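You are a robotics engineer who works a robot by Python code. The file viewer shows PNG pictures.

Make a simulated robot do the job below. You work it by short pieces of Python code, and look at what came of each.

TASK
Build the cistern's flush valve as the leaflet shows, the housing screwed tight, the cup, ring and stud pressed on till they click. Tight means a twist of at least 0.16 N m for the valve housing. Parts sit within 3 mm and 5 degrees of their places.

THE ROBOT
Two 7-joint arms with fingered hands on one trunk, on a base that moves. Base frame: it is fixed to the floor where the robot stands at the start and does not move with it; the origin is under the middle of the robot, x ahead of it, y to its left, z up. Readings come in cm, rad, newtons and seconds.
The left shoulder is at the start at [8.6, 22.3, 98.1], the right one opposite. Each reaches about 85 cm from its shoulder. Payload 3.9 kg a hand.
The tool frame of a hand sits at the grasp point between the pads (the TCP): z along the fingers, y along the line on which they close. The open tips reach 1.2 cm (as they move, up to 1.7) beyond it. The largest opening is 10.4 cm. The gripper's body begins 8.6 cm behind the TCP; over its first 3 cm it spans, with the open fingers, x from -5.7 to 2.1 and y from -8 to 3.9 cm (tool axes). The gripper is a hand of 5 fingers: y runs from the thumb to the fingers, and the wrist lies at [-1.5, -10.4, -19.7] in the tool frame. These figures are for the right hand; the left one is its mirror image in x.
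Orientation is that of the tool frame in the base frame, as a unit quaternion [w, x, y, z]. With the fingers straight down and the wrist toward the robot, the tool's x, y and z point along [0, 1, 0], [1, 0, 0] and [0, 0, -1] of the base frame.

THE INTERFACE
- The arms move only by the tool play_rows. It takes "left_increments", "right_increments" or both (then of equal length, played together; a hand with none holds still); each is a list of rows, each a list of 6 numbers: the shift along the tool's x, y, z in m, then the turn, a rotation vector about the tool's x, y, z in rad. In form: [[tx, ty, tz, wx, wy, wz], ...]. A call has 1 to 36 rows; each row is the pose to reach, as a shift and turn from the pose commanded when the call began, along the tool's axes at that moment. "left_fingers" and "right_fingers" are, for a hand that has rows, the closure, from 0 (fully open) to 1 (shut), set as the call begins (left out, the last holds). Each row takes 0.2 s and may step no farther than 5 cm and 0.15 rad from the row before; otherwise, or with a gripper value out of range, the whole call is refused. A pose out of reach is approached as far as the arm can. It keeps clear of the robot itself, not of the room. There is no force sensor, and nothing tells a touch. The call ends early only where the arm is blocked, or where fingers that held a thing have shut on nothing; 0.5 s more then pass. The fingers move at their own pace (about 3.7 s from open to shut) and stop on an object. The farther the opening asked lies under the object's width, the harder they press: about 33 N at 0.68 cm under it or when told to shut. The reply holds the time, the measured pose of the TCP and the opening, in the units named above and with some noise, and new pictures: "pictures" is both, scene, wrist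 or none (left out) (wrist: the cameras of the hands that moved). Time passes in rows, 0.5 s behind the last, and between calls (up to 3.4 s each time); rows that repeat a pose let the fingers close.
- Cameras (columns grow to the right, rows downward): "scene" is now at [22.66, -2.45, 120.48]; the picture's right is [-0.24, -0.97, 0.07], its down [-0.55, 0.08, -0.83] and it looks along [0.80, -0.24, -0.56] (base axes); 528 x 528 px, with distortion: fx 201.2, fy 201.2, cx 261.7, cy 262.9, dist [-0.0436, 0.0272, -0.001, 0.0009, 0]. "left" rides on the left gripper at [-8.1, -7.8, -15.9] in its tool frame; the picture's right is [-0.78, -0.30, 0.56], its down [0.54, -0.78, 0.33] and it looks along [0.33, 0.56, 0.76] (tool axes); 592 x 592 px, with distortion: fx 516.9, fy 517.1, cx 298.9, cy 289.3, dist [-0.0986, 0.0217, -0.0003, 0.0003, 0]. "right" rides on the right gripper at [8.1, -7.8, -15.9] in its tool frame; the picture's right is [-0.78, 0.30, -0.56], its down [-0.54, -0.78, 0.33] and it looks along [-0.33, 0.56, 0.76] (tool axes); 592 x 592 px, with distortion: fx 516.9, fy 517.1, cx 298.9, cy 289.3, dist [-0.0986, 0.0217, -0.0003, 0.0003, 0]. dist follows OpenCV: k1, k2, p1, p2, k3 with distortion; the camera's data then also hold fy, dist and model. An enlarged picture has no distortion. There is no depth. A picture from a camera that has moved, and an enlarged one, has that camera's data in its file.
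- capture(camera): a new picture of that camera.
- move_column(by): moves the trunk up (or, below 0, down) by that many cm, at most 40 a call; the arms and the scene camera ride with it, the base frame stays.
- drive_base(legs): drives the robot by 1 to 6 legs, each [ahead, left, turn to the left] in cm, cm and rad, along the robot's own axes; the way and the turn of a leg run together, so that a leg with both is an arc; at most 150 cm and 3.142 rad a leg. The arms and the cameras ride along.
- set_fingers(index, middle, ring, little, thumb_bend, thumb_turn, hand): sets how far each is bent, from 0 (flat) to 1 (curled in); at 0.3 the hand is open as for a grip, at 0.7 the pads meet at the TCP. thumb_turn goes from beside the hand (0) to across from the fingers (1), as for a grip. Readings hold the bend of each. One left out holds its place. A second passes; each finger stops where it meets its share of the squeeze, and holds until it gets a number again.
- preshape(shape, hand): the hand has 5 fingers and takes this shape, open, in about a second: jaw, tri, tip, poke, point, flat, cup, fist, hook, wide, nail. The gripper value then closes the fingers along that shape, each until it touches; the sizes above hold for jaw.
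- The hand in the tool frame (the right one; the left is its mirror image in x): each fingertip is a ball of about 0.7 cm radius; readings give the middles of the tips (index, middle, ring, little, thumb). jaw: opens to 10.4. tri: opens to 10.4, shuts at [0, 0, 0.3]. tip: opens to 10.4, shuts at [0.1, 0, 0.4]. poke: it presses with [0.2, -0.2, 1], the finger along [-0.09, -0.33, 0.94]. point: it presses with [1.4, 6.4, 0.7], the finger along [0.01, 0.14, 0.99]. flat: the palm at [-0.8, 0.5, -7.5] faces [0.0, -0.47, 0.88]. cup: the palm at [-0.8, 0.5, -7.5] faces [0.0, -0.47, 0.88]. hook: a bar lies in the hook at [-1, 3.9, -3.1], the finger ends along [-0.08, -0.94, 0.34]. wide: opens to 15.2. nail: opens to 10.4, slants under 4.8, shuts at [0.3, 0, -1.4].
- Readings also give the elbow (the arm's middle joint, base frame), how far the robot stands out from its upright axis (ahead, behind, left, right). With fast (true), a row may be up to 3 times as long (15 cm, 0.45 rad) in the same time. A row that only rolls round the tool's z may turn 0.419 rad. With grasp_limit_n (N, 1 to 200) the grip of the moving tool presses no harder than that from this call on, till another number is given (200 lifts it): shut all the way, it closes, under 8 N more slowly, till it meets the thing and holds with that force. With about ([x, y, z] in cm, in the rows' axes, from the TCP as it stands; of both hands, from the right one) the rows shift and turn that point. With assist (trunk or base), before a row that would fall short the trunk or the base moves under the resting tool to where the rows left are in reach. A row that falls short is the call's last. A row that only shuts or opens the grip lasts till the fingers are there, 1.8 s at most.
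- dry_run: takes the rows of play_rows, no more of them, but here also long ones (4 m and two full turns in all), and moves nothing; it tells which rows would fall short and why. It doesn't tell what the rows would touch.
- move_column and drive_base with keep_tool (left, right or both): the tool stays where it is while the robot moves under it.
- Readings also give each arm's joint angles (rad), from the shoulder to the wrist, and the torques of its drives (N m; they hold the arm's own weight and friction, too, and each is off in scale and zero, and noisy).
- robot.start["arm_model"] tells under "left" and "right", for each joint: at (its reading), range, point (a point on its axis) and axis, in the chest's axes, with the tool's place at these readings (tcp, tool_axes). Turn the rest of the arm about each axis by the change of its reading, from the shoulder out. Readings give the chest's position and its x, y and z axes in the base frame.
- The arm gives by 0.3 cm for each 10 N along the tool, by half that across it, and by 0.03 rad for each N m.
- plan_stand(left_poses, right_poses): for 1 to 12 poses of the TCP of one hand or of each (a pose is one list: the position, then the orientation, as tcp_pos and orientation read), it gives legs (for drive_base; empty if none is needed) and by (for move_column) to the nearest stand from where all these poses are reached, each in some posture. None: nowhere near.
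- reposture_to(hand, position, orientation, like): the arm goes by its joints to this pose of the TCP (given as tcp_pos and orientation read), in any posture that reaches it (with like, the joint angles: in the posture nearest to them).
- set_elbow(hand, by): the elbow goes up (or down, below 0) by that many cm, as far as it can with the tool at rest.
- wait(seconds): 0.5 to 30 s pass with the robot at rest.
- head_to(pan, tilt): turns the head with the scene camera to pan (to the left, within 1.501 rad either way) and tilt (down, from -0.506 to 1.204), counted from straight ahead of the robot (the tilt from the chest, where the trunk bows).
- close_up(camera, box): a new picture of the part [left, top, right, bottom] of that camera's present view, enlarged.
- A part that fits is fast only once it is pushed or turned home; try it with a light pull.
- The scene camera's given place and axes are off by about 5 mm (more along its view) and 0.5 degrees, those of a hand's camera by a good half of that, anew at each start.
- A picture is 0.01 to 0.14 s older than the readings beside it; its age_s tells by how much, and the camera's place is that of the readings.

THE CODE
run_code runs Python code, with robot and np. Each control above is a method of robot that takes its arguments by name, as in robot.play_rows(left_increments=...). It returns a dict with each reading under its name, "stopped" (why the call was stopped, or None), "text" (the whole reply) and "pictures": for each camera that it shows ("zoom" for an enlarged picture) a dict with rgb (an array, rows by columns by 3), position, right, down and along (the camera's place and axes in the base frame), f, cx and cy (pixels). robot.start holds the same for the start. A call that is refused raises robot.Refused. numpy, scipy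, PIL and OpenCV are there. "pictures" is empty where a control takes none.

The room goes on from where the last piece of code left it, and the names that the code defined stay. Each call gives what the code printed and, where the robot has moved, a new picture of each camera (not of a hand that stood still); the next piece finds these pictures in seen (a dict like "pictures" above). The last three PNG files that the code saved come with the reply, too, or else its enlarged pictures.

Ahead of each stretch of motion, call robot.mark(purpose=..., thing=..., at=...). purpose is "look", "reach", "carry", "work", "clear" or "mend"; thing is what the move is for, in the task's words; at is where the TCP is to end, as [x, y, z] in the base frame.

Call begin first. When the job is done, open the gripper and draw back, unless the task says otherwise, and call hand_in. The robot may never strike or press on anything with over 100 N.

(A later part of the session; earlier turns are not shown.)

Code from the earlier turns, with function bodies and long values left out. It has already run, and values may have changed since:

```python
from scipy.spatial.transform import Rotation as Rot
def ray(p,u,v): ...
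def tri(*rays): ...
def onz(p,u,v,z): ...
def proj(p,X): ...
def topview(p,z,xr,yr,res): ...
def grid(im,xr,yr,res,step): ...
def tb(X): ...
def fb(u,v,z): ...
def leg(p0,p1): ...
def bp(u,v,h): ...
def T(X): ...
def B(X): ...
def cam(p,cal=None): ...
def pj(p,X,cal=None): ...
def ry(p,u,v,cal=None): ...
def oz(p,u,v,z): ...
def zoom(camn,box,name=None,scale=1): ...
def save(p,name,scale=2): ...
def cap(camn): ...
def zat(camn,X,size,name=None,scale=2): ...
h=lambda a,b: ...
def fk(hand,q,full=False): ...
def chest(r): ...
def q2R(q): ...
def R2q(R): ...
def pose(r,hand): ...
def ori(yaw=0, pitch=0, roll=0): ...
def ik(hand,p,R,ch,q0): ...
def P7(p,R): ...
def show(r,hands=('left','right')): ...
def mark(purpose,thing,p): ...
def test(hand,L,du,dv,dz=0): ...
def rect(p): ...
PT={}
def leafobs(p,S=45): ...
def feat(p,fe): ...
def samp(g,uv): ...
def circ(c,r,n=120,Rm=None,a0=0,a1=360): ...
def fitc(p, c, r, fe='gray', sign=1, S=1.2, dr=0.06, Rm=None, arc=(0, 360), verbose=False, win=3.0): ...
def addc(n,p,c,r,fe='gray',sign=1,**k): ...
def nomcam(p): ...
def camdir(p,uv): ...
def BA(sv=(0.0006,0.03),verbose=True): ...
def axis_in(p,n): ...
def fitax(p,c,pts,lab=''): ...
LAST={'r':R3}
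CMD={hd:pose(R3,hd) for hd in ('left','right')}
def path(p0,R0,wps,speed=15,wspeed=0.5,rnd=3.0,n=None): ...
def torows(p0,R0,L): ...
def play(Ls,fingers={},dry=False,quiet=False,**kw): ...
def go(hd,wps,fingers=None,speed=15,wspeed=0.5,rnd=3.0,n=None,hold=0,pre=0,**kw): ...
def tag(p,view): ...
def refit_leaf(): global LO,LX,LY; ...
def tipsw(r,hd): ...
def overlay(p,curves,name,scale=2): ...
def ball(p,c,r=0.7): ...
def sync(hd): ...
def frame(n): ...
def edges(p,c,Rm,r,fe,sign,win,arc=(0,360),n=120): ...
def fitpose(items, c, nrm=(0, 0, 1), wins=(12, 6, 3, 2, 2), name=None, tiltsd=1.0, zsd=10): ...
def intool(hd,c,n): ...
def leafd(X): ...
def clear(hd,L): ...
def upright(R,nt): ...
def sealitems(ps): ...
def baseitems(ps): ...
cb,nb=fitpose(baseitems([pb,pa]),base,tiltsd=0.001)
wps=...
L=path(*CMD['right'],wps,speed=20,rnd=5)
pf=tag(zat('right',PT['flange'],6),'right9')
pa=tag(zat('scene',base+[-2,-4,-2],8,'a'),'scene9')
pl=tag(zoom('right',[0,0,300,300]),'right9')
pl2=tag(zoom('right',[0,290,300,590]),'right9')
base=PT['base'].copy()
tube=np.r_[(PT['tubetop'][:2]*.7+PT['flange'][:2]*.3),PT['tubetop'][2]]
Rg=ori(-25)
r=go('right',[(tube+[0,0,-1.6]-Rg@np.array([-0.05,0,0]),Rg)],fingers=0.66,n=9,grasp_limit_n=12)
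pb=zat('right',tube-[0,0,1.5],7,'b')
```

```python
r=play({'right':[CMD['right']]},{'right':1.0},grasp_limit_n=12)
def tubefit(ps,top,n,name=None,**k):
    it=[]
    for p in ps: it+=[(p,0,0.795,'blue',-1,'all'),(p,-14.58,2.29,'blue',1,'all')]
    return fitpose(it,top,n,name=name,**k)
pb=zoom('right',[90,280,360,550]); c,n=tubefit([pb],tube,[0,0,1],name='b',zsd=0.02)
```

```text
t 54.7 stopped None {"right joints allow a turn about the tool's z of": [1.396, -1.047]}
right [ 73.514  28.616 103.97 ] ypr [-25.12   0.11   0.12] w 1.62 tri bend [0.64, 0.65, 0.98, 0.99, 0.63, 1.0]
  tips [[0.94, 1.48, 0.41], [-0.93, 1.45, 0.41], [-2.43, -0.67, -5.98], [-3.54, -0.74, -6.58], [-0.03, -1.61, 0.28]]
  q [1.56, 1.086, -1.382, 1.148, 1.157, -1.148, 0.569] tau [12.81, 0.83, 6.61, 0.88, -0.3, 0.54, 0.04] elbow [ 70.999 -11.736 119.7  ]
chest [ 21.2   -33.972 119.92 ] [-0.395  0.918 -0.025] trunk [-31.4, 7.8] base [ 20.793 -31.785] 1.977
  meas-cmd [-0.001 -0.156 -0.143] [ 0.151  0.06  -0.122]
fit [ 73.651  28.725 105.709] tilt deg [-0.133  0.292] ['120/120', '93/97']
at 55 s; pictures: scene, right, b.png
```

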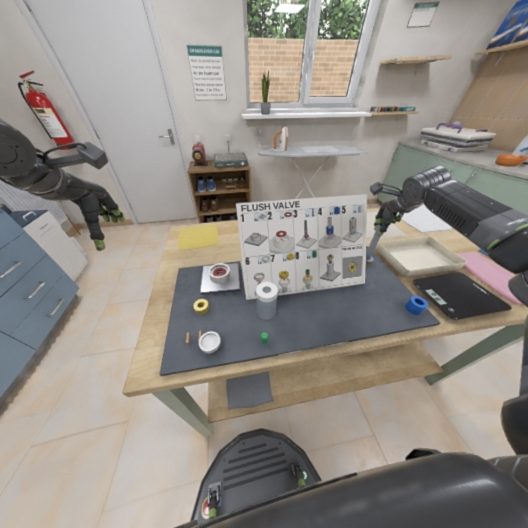

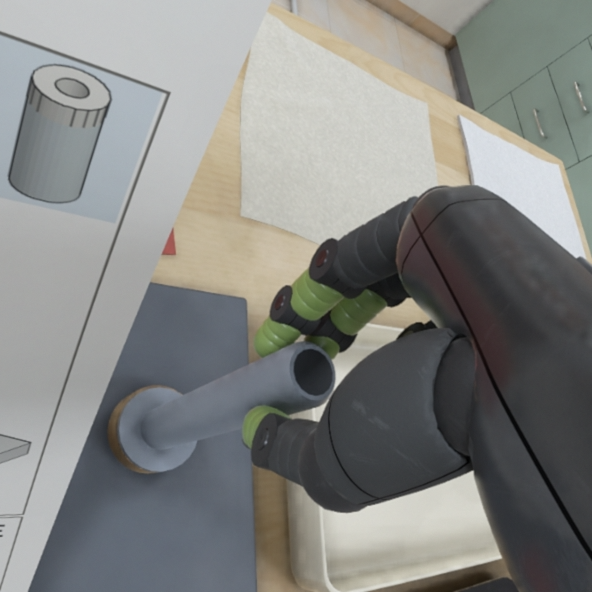

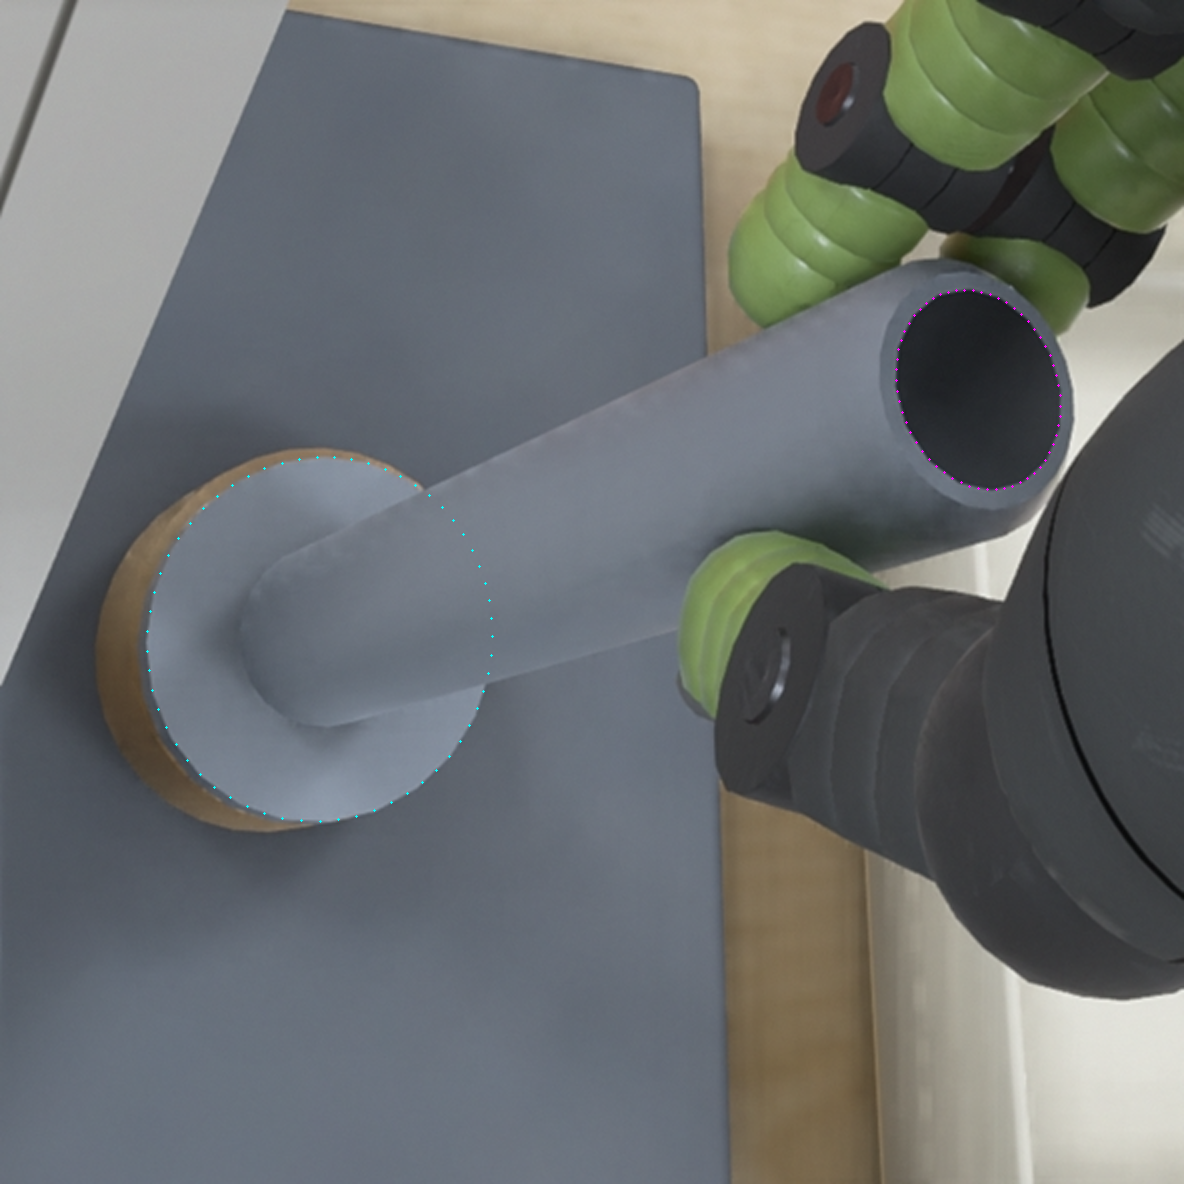

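```python
ct,nt=intool('right',c,n)
mark('carry','grey tube into the valve base',base+[0,0,12.2])
p0,R0=CMD['right']
r=go('right',[(p0+[0,0,4.5],R0)],speed=6)
def held(hd,ct,nt):
    p,R=pose(LAST['r'],hd); return p+R@ct,R@nt
pb=zoom('right',[90,280,360,550]); c,n=tubefit([pb],*held('right',ct,nt),name='b',zsd=0.02); intool('right',c,n)
pa=zat('scene',tube-[0,0,8],8,'a')
```

```text
in tool [-0.074  0.16  -1.739] [ 0.006  0.006 -1.   ]
t 56.3 stopped None {"right joints allow a turn about the tool's z of": [1.396, -0.873]}
right [ 73.627  28.71  108.52 ] ypr [-25.12   0.11   0.12] w 1.62 tri bend [0.64, 0.65, 1.0, 1.0, 0.63, 1.0]
  tips [[0.94, 1.48, 0.41], [-0.93, 1.45, 0.41], [-2.48, -0.5, -6.49], [-3.75, -0.6, -7.0], [-0.03, -1.61, 0.28]]
  q [1.637, 1.058, -1.346, 1.105, 1.159, -1.243, 0.515] tau [13.51, -0.88, 6.57, 1.13, -0.33, 0.5, 0.05] elbow [ 70.215 -10.949 121.27 ]
chest [ 21.207 -33.954 119.92 ] [-0.395  0.918 -0.025] trunk [-31.4, 7.8] base [ 20.793 -31.785] 1.977
  meas-cmd [ 0.112 -0.061 -0.093] [ 0.151  0.06  -0.122]
fit [ 73.662  28.833 110.343] tilt deg [-1.444  1.179] ['120/120', '90/91']
in tool [ 0.024  0.129 -1.823] [ 0.034  0.01  -0.999]
at 56 s; pictures: scene, right, b.png, a.png
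```

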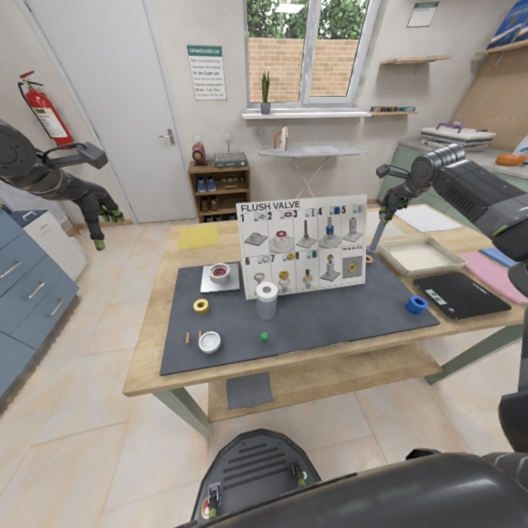

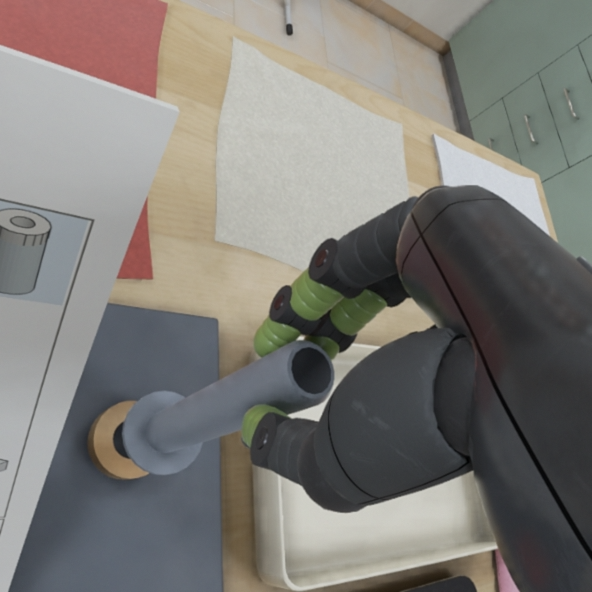

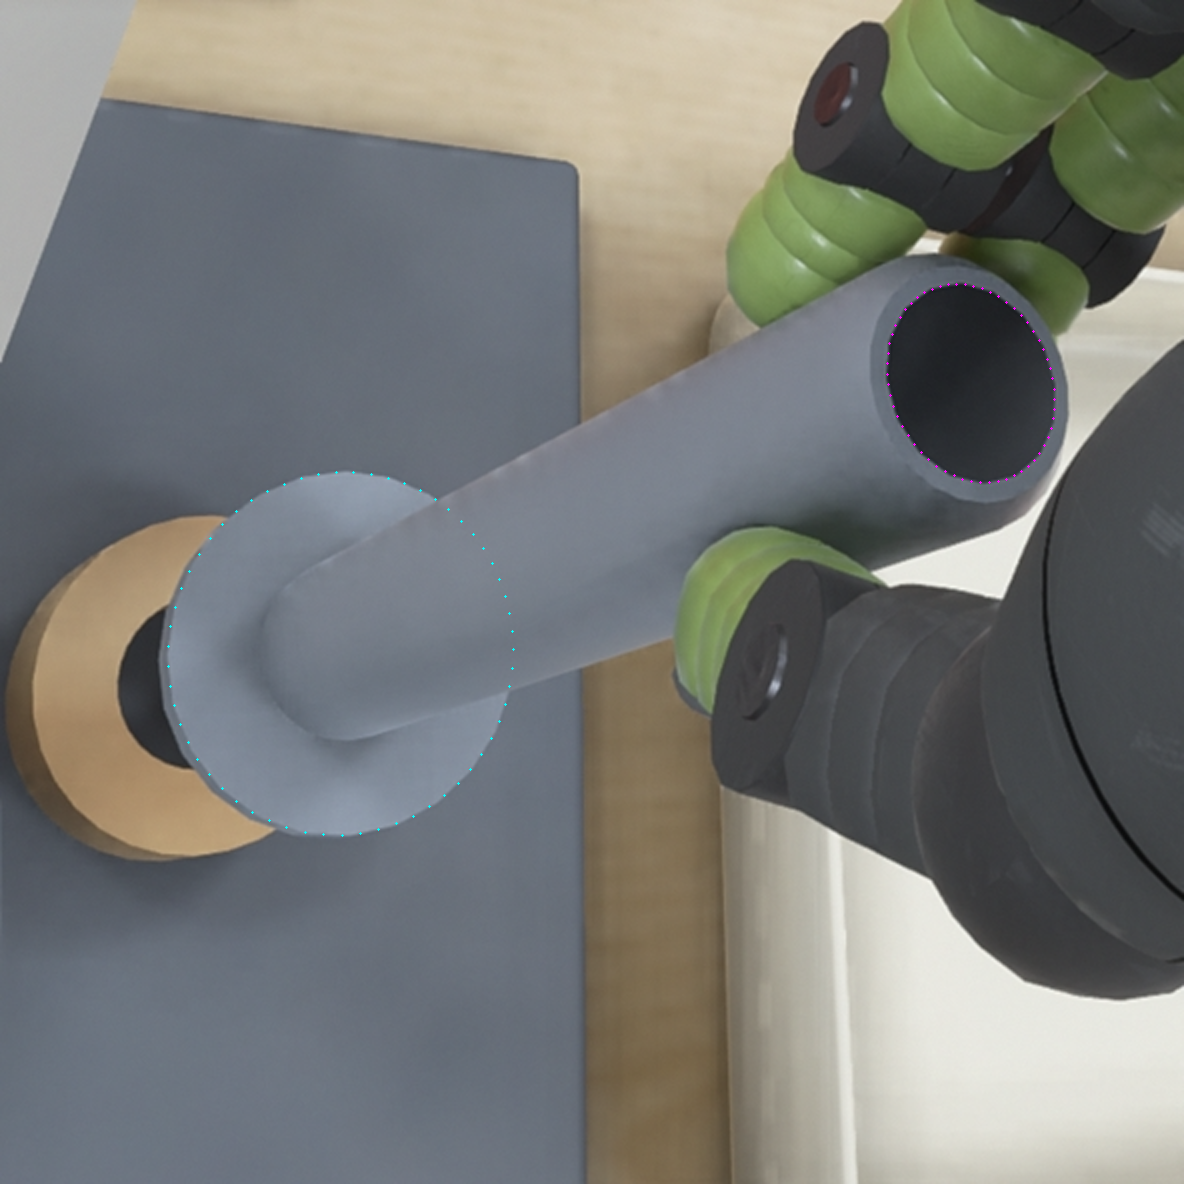

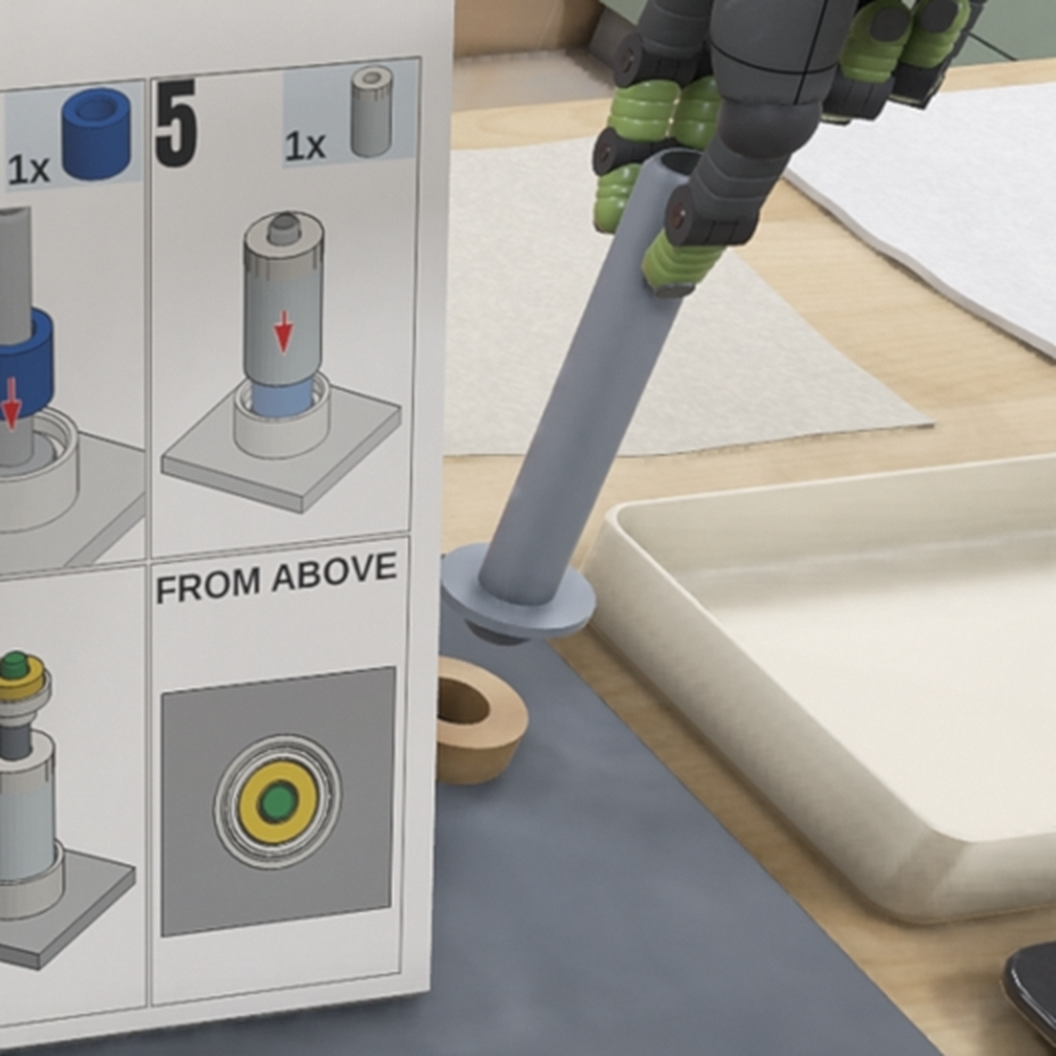

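```python
ct,nt=intool('right',c,n); sync('right')
Rb=upright(ori(20),nt); ft=ct-14.58*nt
tgt=np.r_[base[:2],95.6]-Rb@ft
wps=[([73.5,15,115],ori(-20)),([55,12,118],ori(-8)),([28,12.5,119],ori(12)),([17.3,19,117],Rb),(tgt+[0,0,4],Rb),(tgt,Rb)]
L=path(*CMD['right'],wps,speed=18,rnd=3); clear('right',L); print(len(L),min(leafd(p+R@(ft+nt*s))-2.3 for p,R in L for s in (0,5,10)))
r=play({'right':L})
pb=zoom('right',[70,280,360,570]); pa=zat('scene',base+[0,0,7],20)
c,n=tubefit([pb,pa],*held('right',ct,nt),name='ba'); ct,nt=intool('right',c,n)
print('spigot',c-16.5*n)
for p in (pb,pa): fitpose(baseitems([p]),base,tiltsd=1e-4,zsd=1e-3,wins=(4,2))
```

```text
in tool [ 0.024  0.129 -1.823] [ 0.034  0.01  -0.999]
leaflet clearance (cm,row,sphere) (np.float64(2.8), 30, 4)
32 4.566775609993316
t 63.9 stopped None {"right joints allow a turn about the tool's z of": [1.396, -1.222]}
right [ 16.561  28.131 108.13 ] ypr [20.17  0.7   1.82] w 1.67 tri bend [0.65, 0.65, 1.0, 1.0, 0.63, 1.0]
  tips [[0.91, 1.33, 0.37], [-0.95, 1.4, 0.24], [-2.48, -0.36, -6.45], [-3.69, -0.46, -7.0], [-0.03, -1.68, 0.28]]
  q [1.674, 0.223, -1.422, 1.272, 1.173, -1.239, 0.773] tau [16.71, 0.46, 7.17, 0.42, -0.4, 0.49, 0.05] elbow [ 47.692   2.831 122.6  ]
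chest [ 20.86  -33.826 119.67 ] [-0.395  0.918 -0.027] trunk [-31.4, 7.8] base [ 20.793 -31.785] 1.977
  meas-cmd [-0.09  -0.436 -0.226] [ 0.161 -0.053  0.182]
fit [ 16.601  27.986 110.066] tilt deg [ 0.959 -0.729] ['120/120', '68/79', '41/60', '26/67']
in tool [ 0.075 -0.127 -1.936] [ 0.02  -0.006 -1.   ]
spigot [16.325 28.196 93.569]
fit [16.678 28.585 93.758] tilt deg [-0. -0.] ['103/103', '101/101']
fit [16.696 28.686 93.758] tilt deg [0. 0.] ['86/89', '71/80']
at 64 s; pictures: scene, right, b.png, a.png
```

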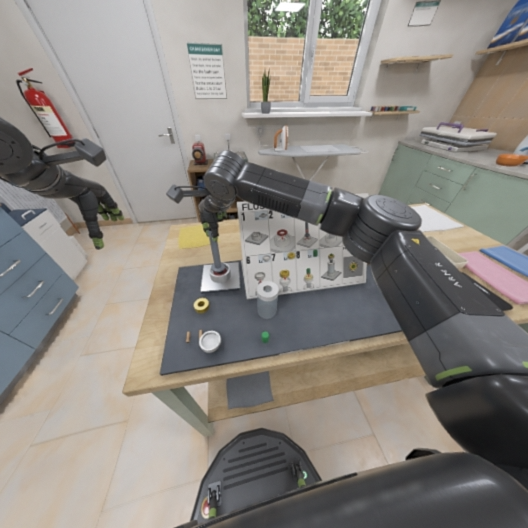

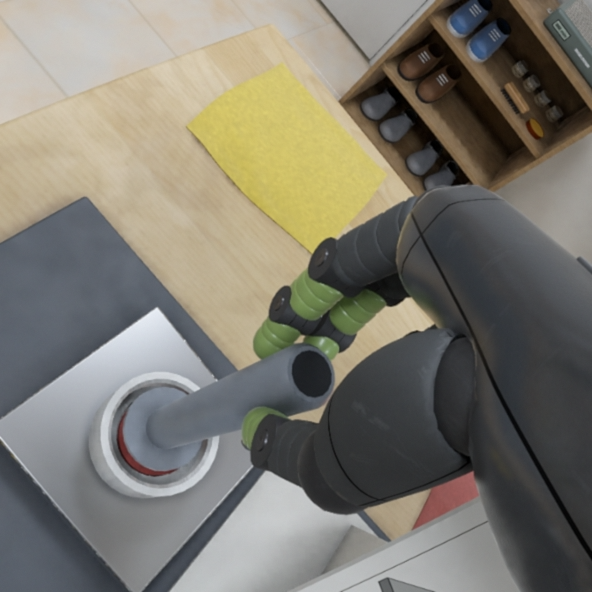

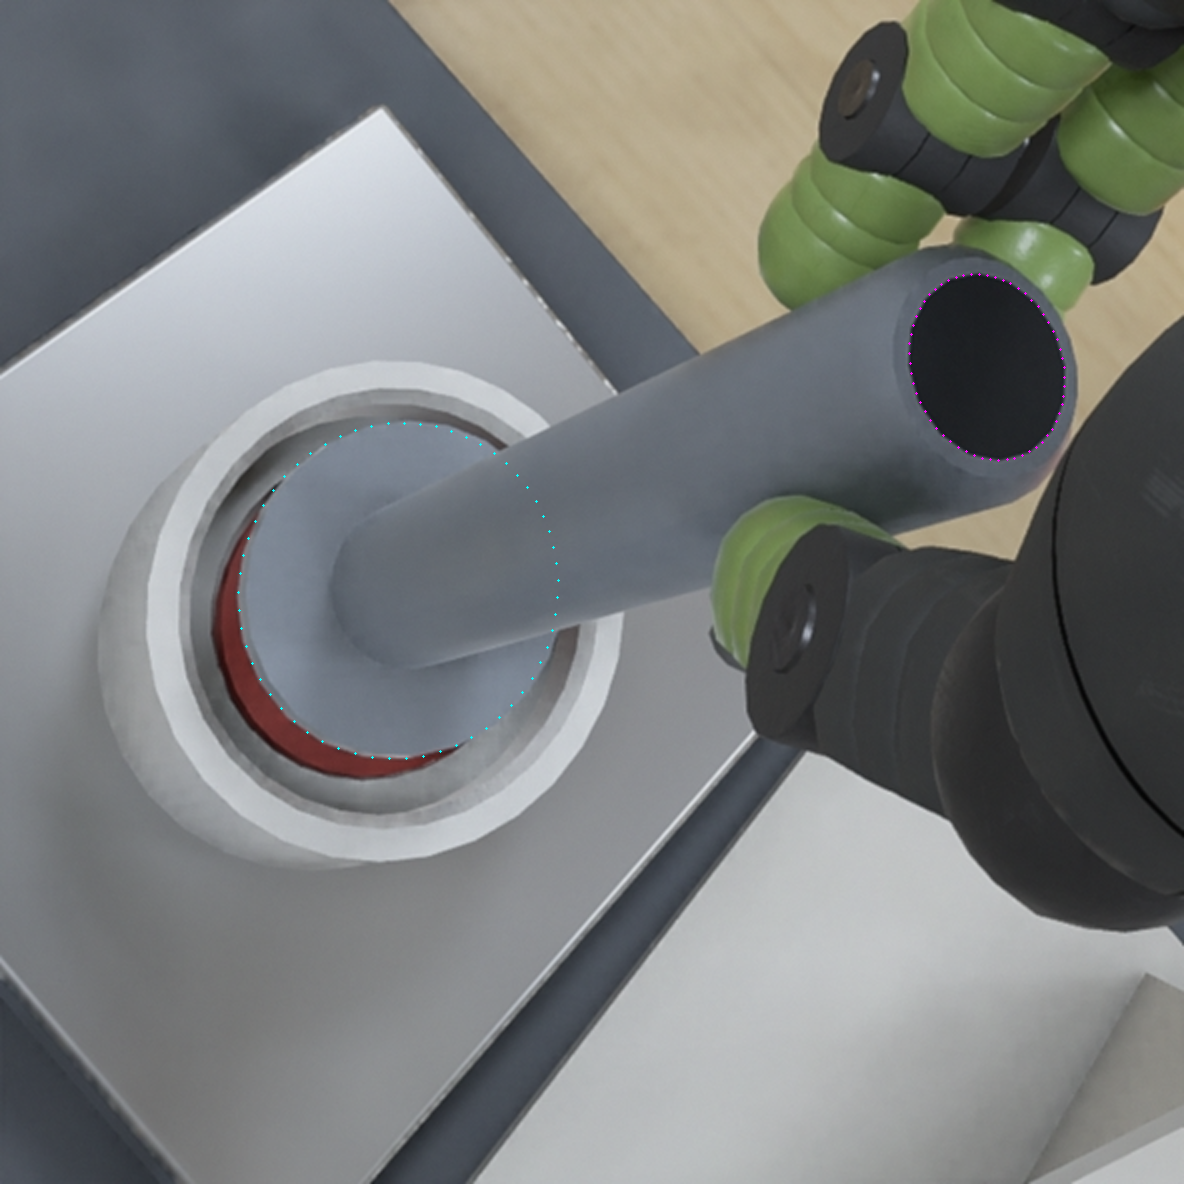

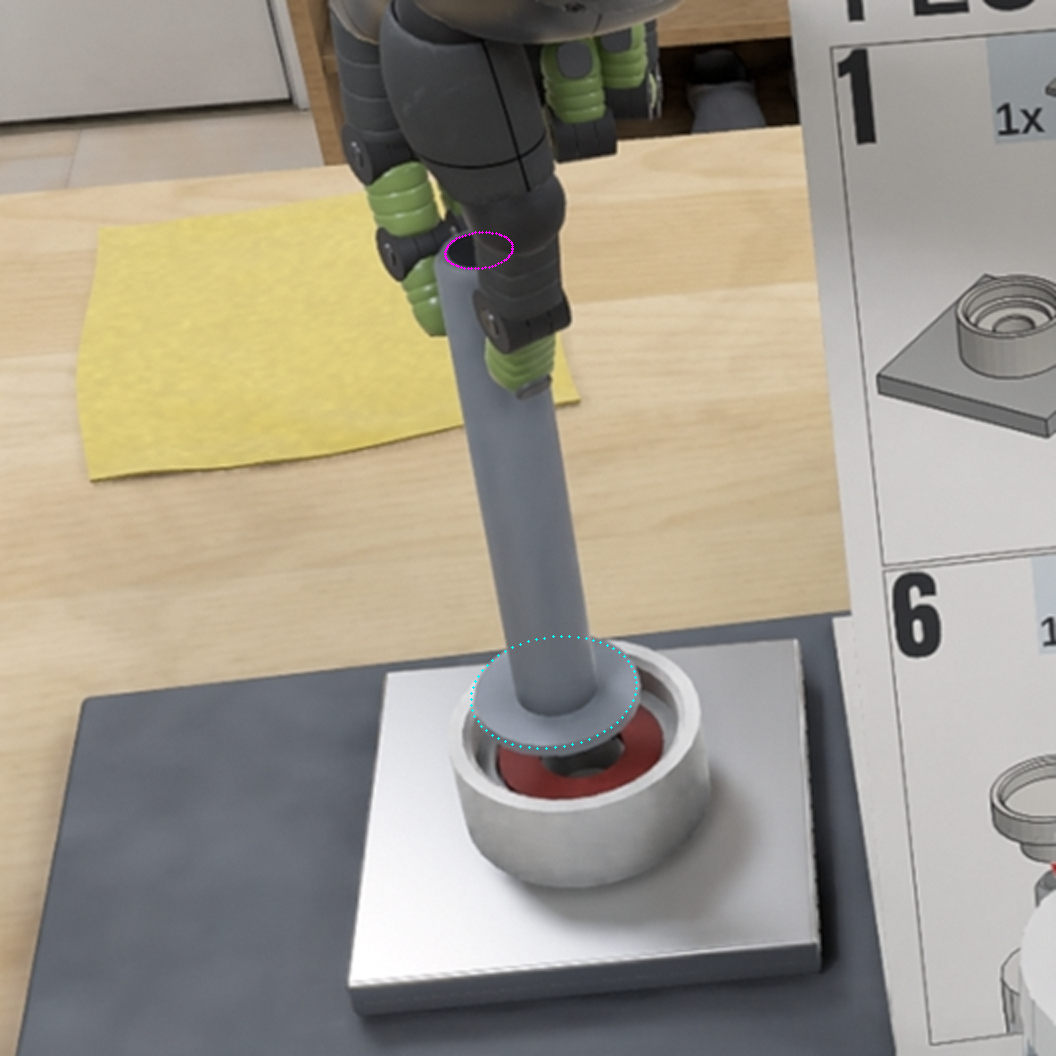

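```python
def align(hd,c,n,target,tilt=1.0,**k):
    # c: point on the held part, n its axis; bring c to target with the axis upright
    sync(hd); p,R=CMD[hd]; ax=np.cross(n,[0,0,1])*tilt; Q=Rot.from_rotvec(ax).as_matrix()
    return go(hd,[(np.array(target)+Q@(p-c),Q@R)],**k)
r=align('right',c-16.5*n,n,[16.69,28.6,93.1],n=4)
pb=zoom('right',[70,280,360,570]); pa=zat('scene',base+[0,0,7],20)
c,n=tubefit([pb,pa],*held('right',ct,nt)); ct,nt=intool('right',c,n)
print('spigot',c-16.5*n)
for p in (pb,pa): fitpose(baseitems([p]),base,tiltsd=1e-4,zsd=1e-3,wins=(4,2))
```

```text
Traceback (most recent call last):
  File "code38", line 6, in <module>
    r=align('right',c-16.5*n,n,[16.69,28.6,93.1],n=4)
TypeError: align() got multiple values for argument 'n'
at 64 s; pictures: none, as the robot has not moved
```

```python
def align(hd,c,axis,target,tilt=1.0,**k):
    sync(hd); p,R=CMD[hd]; ax=np.cross(axis,[0,0,1])*tilt; Q=Rot.from_rotvec(ax).as_matrix()
    return go(hd,[(np.array(target)+Q@(p-c),Q@R)],**k)
r=align('right',c-16.5*n,n,[16.69,28.6,93.1],n=4)
pb=zoom('right',[70,280,360,570]); pa=zat('scene',base+[0,0,7],20)
c,n=tubefit([pb,pa],*held('right',ct,nt),name='b'); ct,nt=intool('right',c,n)
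print('spigot',c-16.5*n)
for p in (pb,pa): fitpose(baseitems([p]),base,tiltsd=1e-4,zsd=1e-3,wins=(4,2))
```

```text
t 65.1 stopped None {"right joints allow a turn about the tool's z of": [1.396, -1.222]}
right [ 16.732  28.774 107.77 ] ypr [20.15 -0.42  1.14] w 1.46 tri bend [0.65, 0.65, 1.0, 1.0, 0.64, 1.0]
  tips [[0.91, 1.33, 0.37], [-0.95, 1.4, 0.24], [-2.48, -0.36, -6.45], [-3.69, -0.46, -7.0], [-0.03, -1.68, 0.28]]
  q [1.674, 0.204, -1.424, 1.22, 1.187, -1.246, 0.735] tau [16.83, 0.63, 7.12, 0.24, -0.36, 0.52, 0.04] elbow [ 47.025   3.184 122.43 ]
chest [ 20.86  -33.826 119.67 ] [-0.395  0.918 -0.027] trunk [-31.4, 7.8] base [ 20.793 -31.785] 1.977
  meas-cmd [0.049 0.053 0.108] [-0.088 -0.063 -0.028]
fit [ 16.819  28.726 109.613] tilt deg [ 0.403 -1.34 ] ['120/120', '70/82', '57/59', '54/74']
in tool [-0.028 -0.089 -1.843] [ 0.021 -0.032 -0.999]
spigot [16.703 29.112 93.118]
fit [16.666 28.66  93.757] tilt deg [0. 0.] ['104/104', '99/100']
fit [16.685 28.692 93.758] tilt deg [-0.  0.] ['91/95', '68/80']
at 65 s; pictures: scene, right, b.png
```

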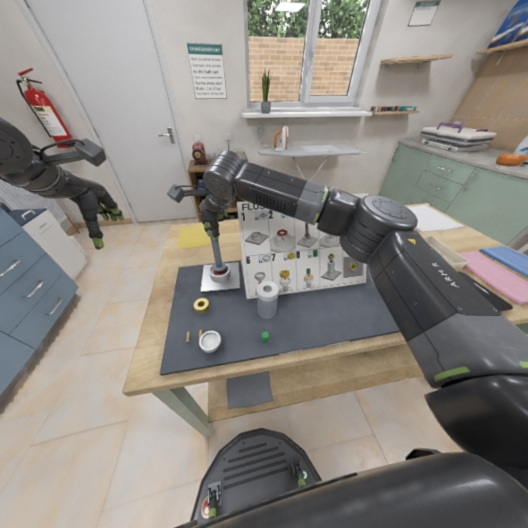

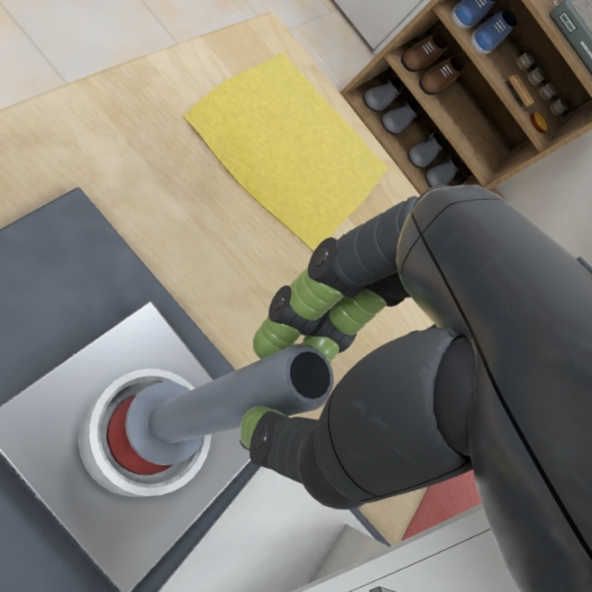

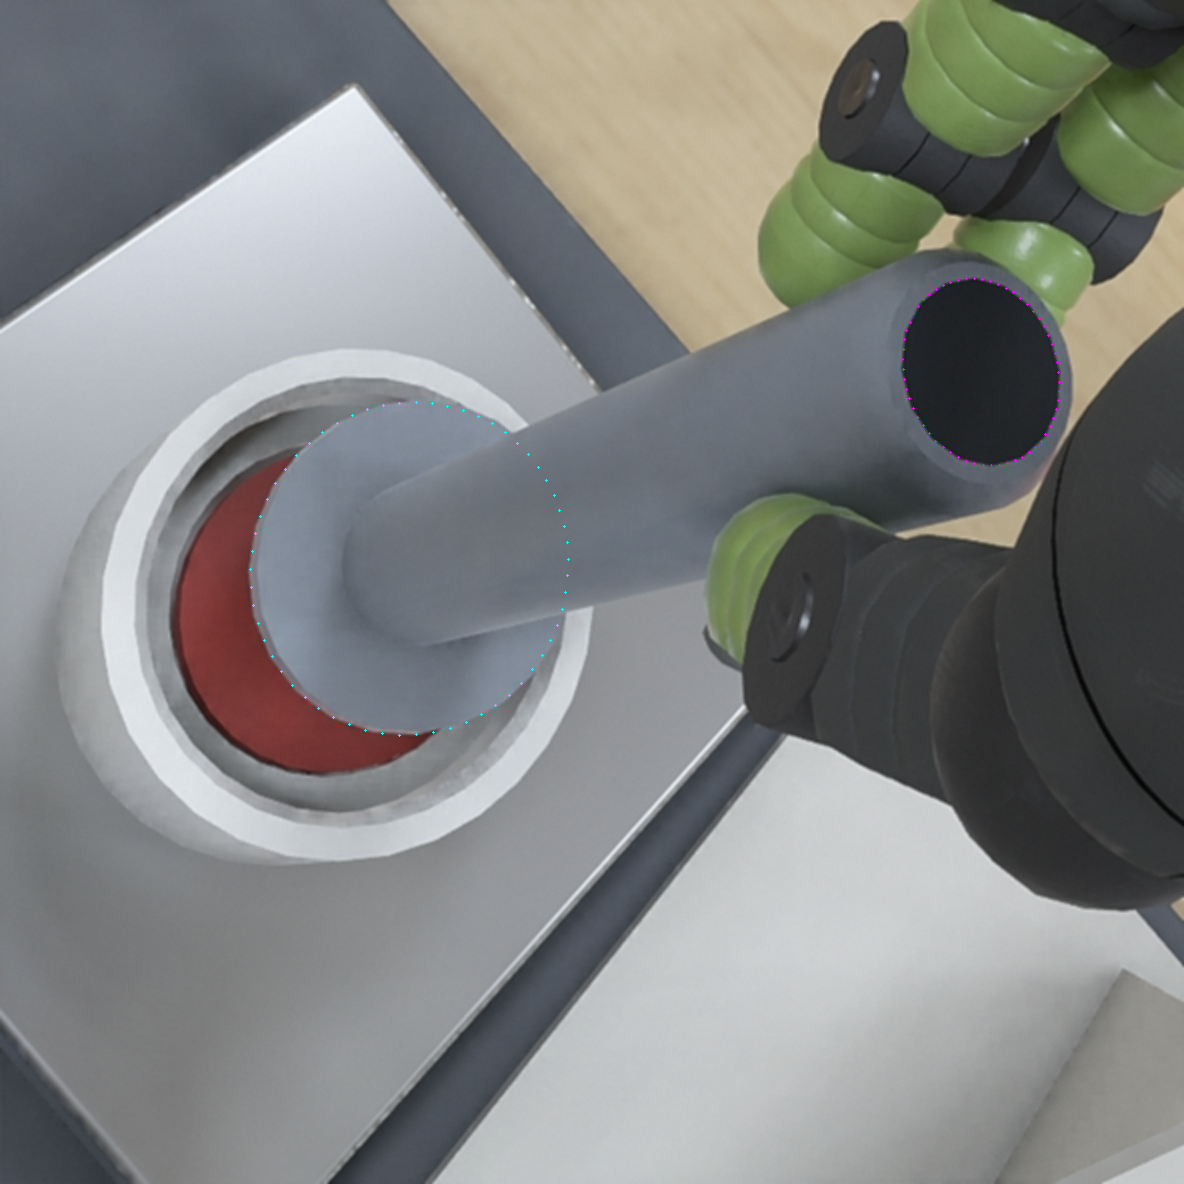

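```python
sync('right'); p0,R0=CMD['right']; d=np.array([16.68,28.62,93.0])-(c-16.5*n)
r=play({'right':[(p0+d*0.7,R0),(p0+d,R0),(p0+d+[0,0,-0.35],R0),(p0+d+[0,0,-0.8],R0)]})
def tubecheck(name=None):
    global c,n,ct,nt,pa,pb
    pb=zoom('right',[70,280,360,570]); pa=zat('scene',base+[0,0,7],20)
    c,n=tubefit([pb,pa],*held('right',ct,nt),name=name); ct,nt=intool('right',c,n)
    print('spigot',c-16.5*n)
    for p in (pb,pa): fitpose(baseitems([p]),base,tiltsd=1e-4,zsd=1e-3,wins=(4,2))
tubecheck('ba')
```

```text
t 66.2 stopped None {"right joints allow a turn about the tool's z of": [1.396, -1.222]}
right [ 16.526  28.339 106.96 ] ypr [20.15 -0.42  1.14] w 1.46 tri bend [0.65, 0.65, 1.0, 1.0, 0.64, 1.0]
  tips [[0.91, 1.33, 0.37], [-0.95, 1.4, 0.24], [-2.48, -0.36, -6.45], [-3.69, -0.46, -7.0], [-0.03, -1.68, 0.28]]
  q [1.658, 0.208, -1.429, 1.243, 1.169, -1.241, 0.756] tau [16.86, -0.32, 6.86, 0.16, -0.37, 0.52, 0.01] elbow [ 47.161   3.065 121.79 ]
chest [ 20.864 -33.816 119.67 ] [-0.395  0.918 -0.027] trunk [-31.4, 7.8] base [ 20.793 -31.785] 1.977
  meas-cmd [-0.183  0.057  0.108] [0. 0. 0.]
fit [ 16.609  28.131 108.856] tilt deg [-0.121 -1.501] ['120/120', '58/71', '22/43', '48/91']
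in tool [ 0.032 -0.238 -1.894] [ 0.031 -0.031 -0.999]
spigot [16.644 28.563 92.362]
fit [16.656 28.661 93.758] tilt deg [0. 0.] ['13/26', '33/55']
fit [16.683 28.687 93.758] tilt deg [-0.  0.] ['104/106', '88/98']
at 66 s; pictures: scene, right, b.png, a.png
```

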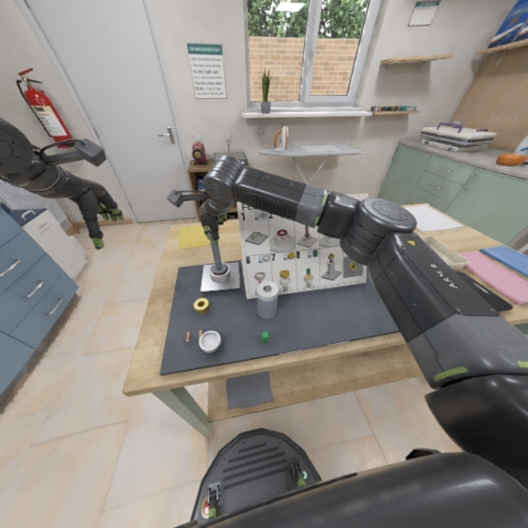

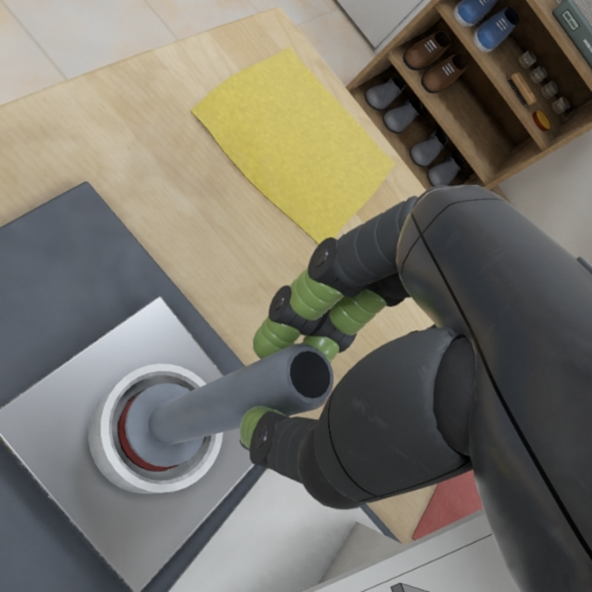

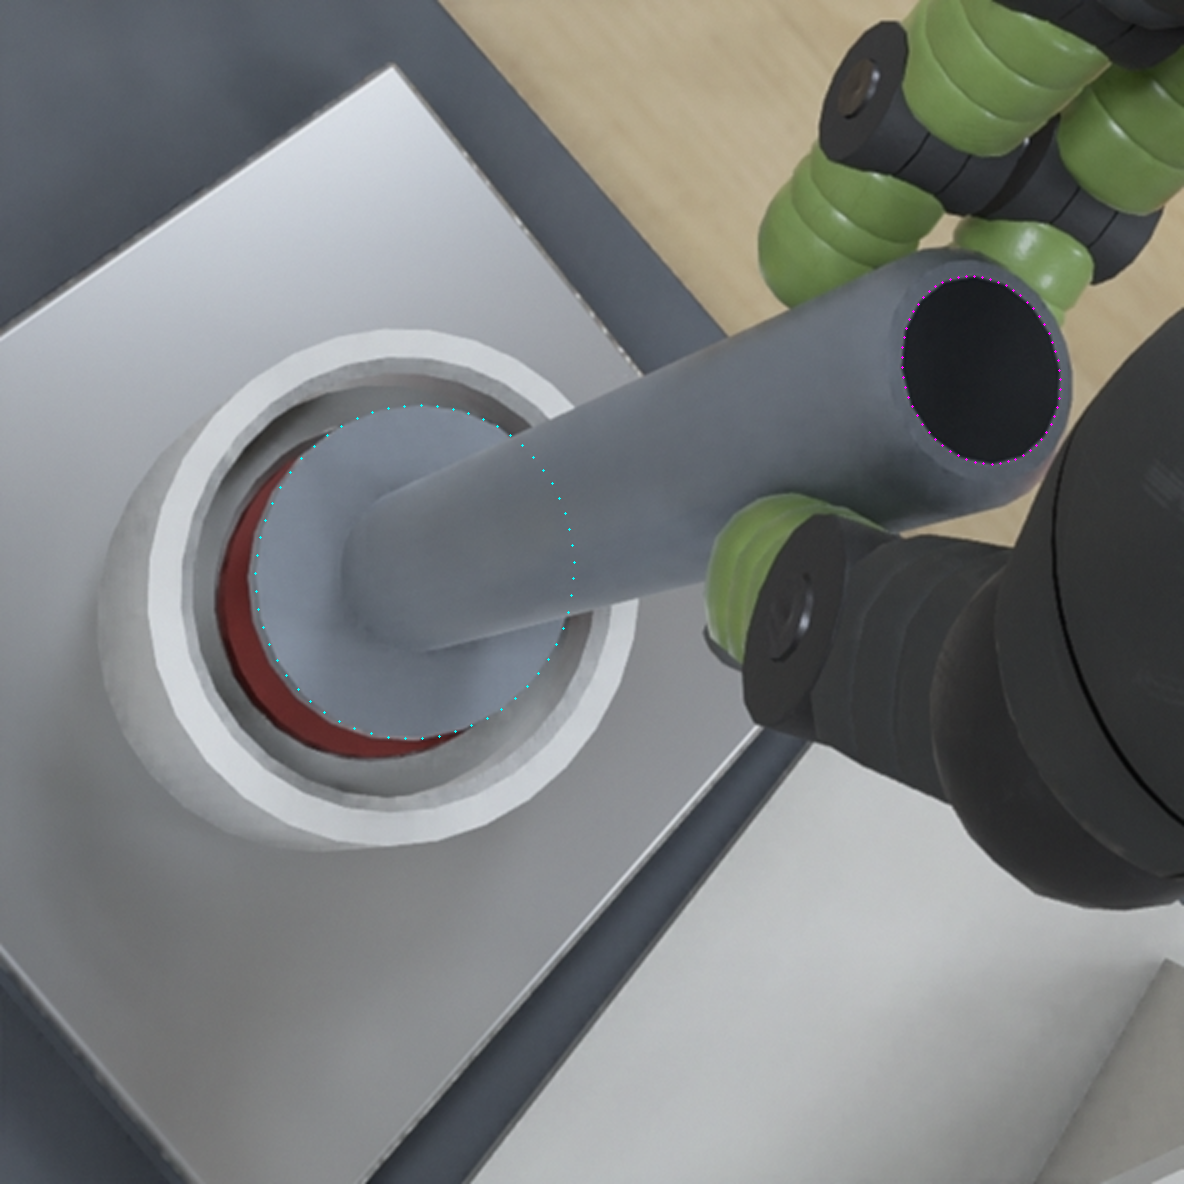

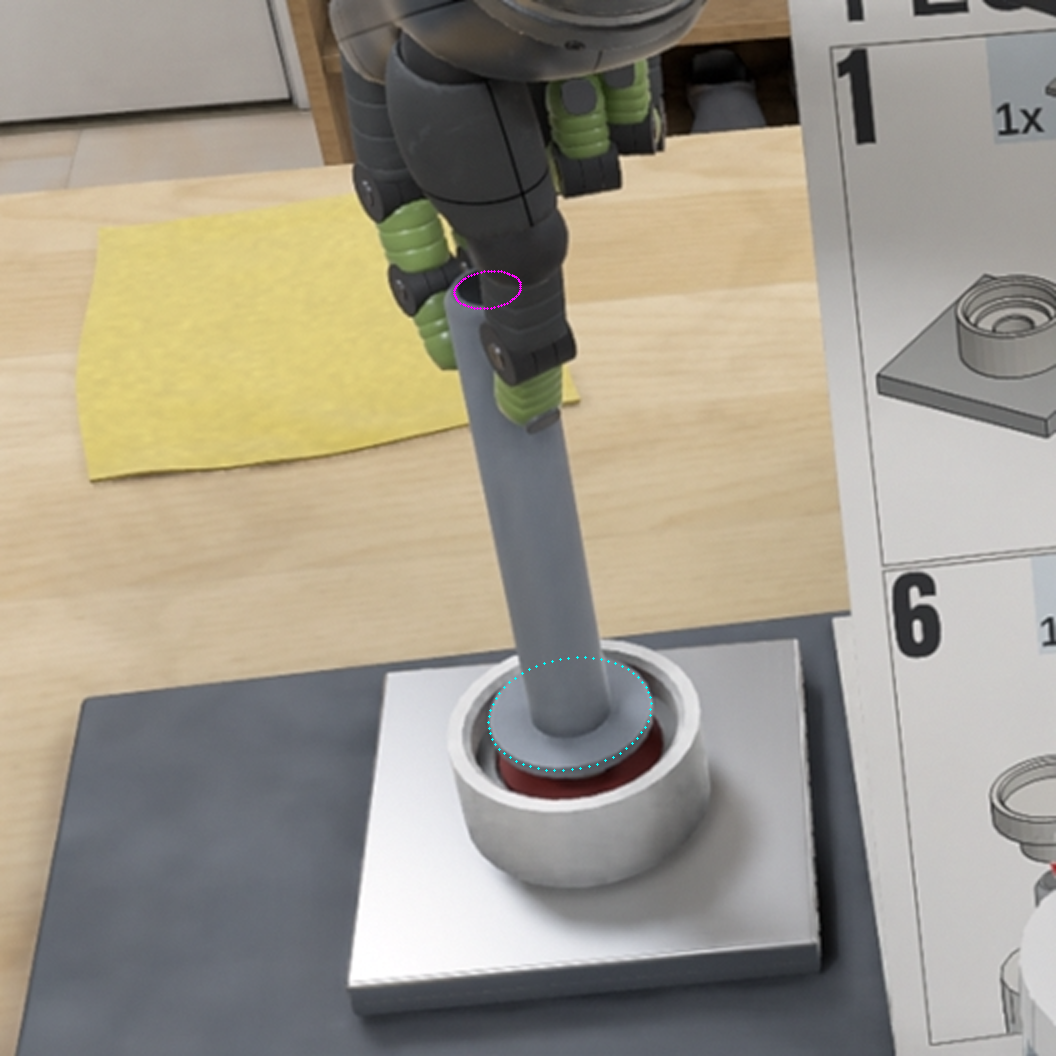

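```python
r=align('right',c-16.5*n,n,[16.68,28.6,91.05],tilt=0.85,n=5)
tubecheck('ba')
```

```text
t 67.7 stopped None {"right joints allow a turn about the tool's z of": [1.396, -1.222]}
right [ 16.665  28.714 105.84 ] ypr [20.32 -1.51  1.81] w 1.67 tri bend [0.65, 0.66, 1.0, 1.0, 0.63, 1.0]
  tips [[0.91, 1.33, 0.37], [-0.95, 1.4, 0.24], [-2.48, -0.36, -6.45], [-3.69, -0.46, -7.0], [0.08, -1.55, 0.37]]
  q [1.639, 0.202, -1.429, 1.218, 1.175, -1.23, 0.738] tau [15.04, -0.55, 5.61, 0.32, -0.16, 0.28, -0.02] elbow [ 47.048   3.024 121.14 ]
chest [ 20.853 -33.844 119.67 ] [-0.395  0.918 -0.027] trunk [-31.4, 7.8] base [ 20.793 -31.785] 1.977
  meas-cmd [0.077 0.013 0.19 ] [0.019 0.148 0.155]
fit [ 16.732  28.634 107.678] tilt deg [ 0.059 -0.119] ['120/120', '66/78', '56/57', '93/99']
in tool [ 0.024 -0.147 -1.835] [ 0.031 -0.029 -0.999]
spigot [16.715 28.668 91.178]
fit [16.728 28.684 93.757] tilt deg [0. 0.] ['104/104', '102/102']
fit [16.682 28.672 93.758] tilt deg [-0.  0.] ['103/106', '85/96']
at 68 s; pictures: scene, right, b.png, a.png
```

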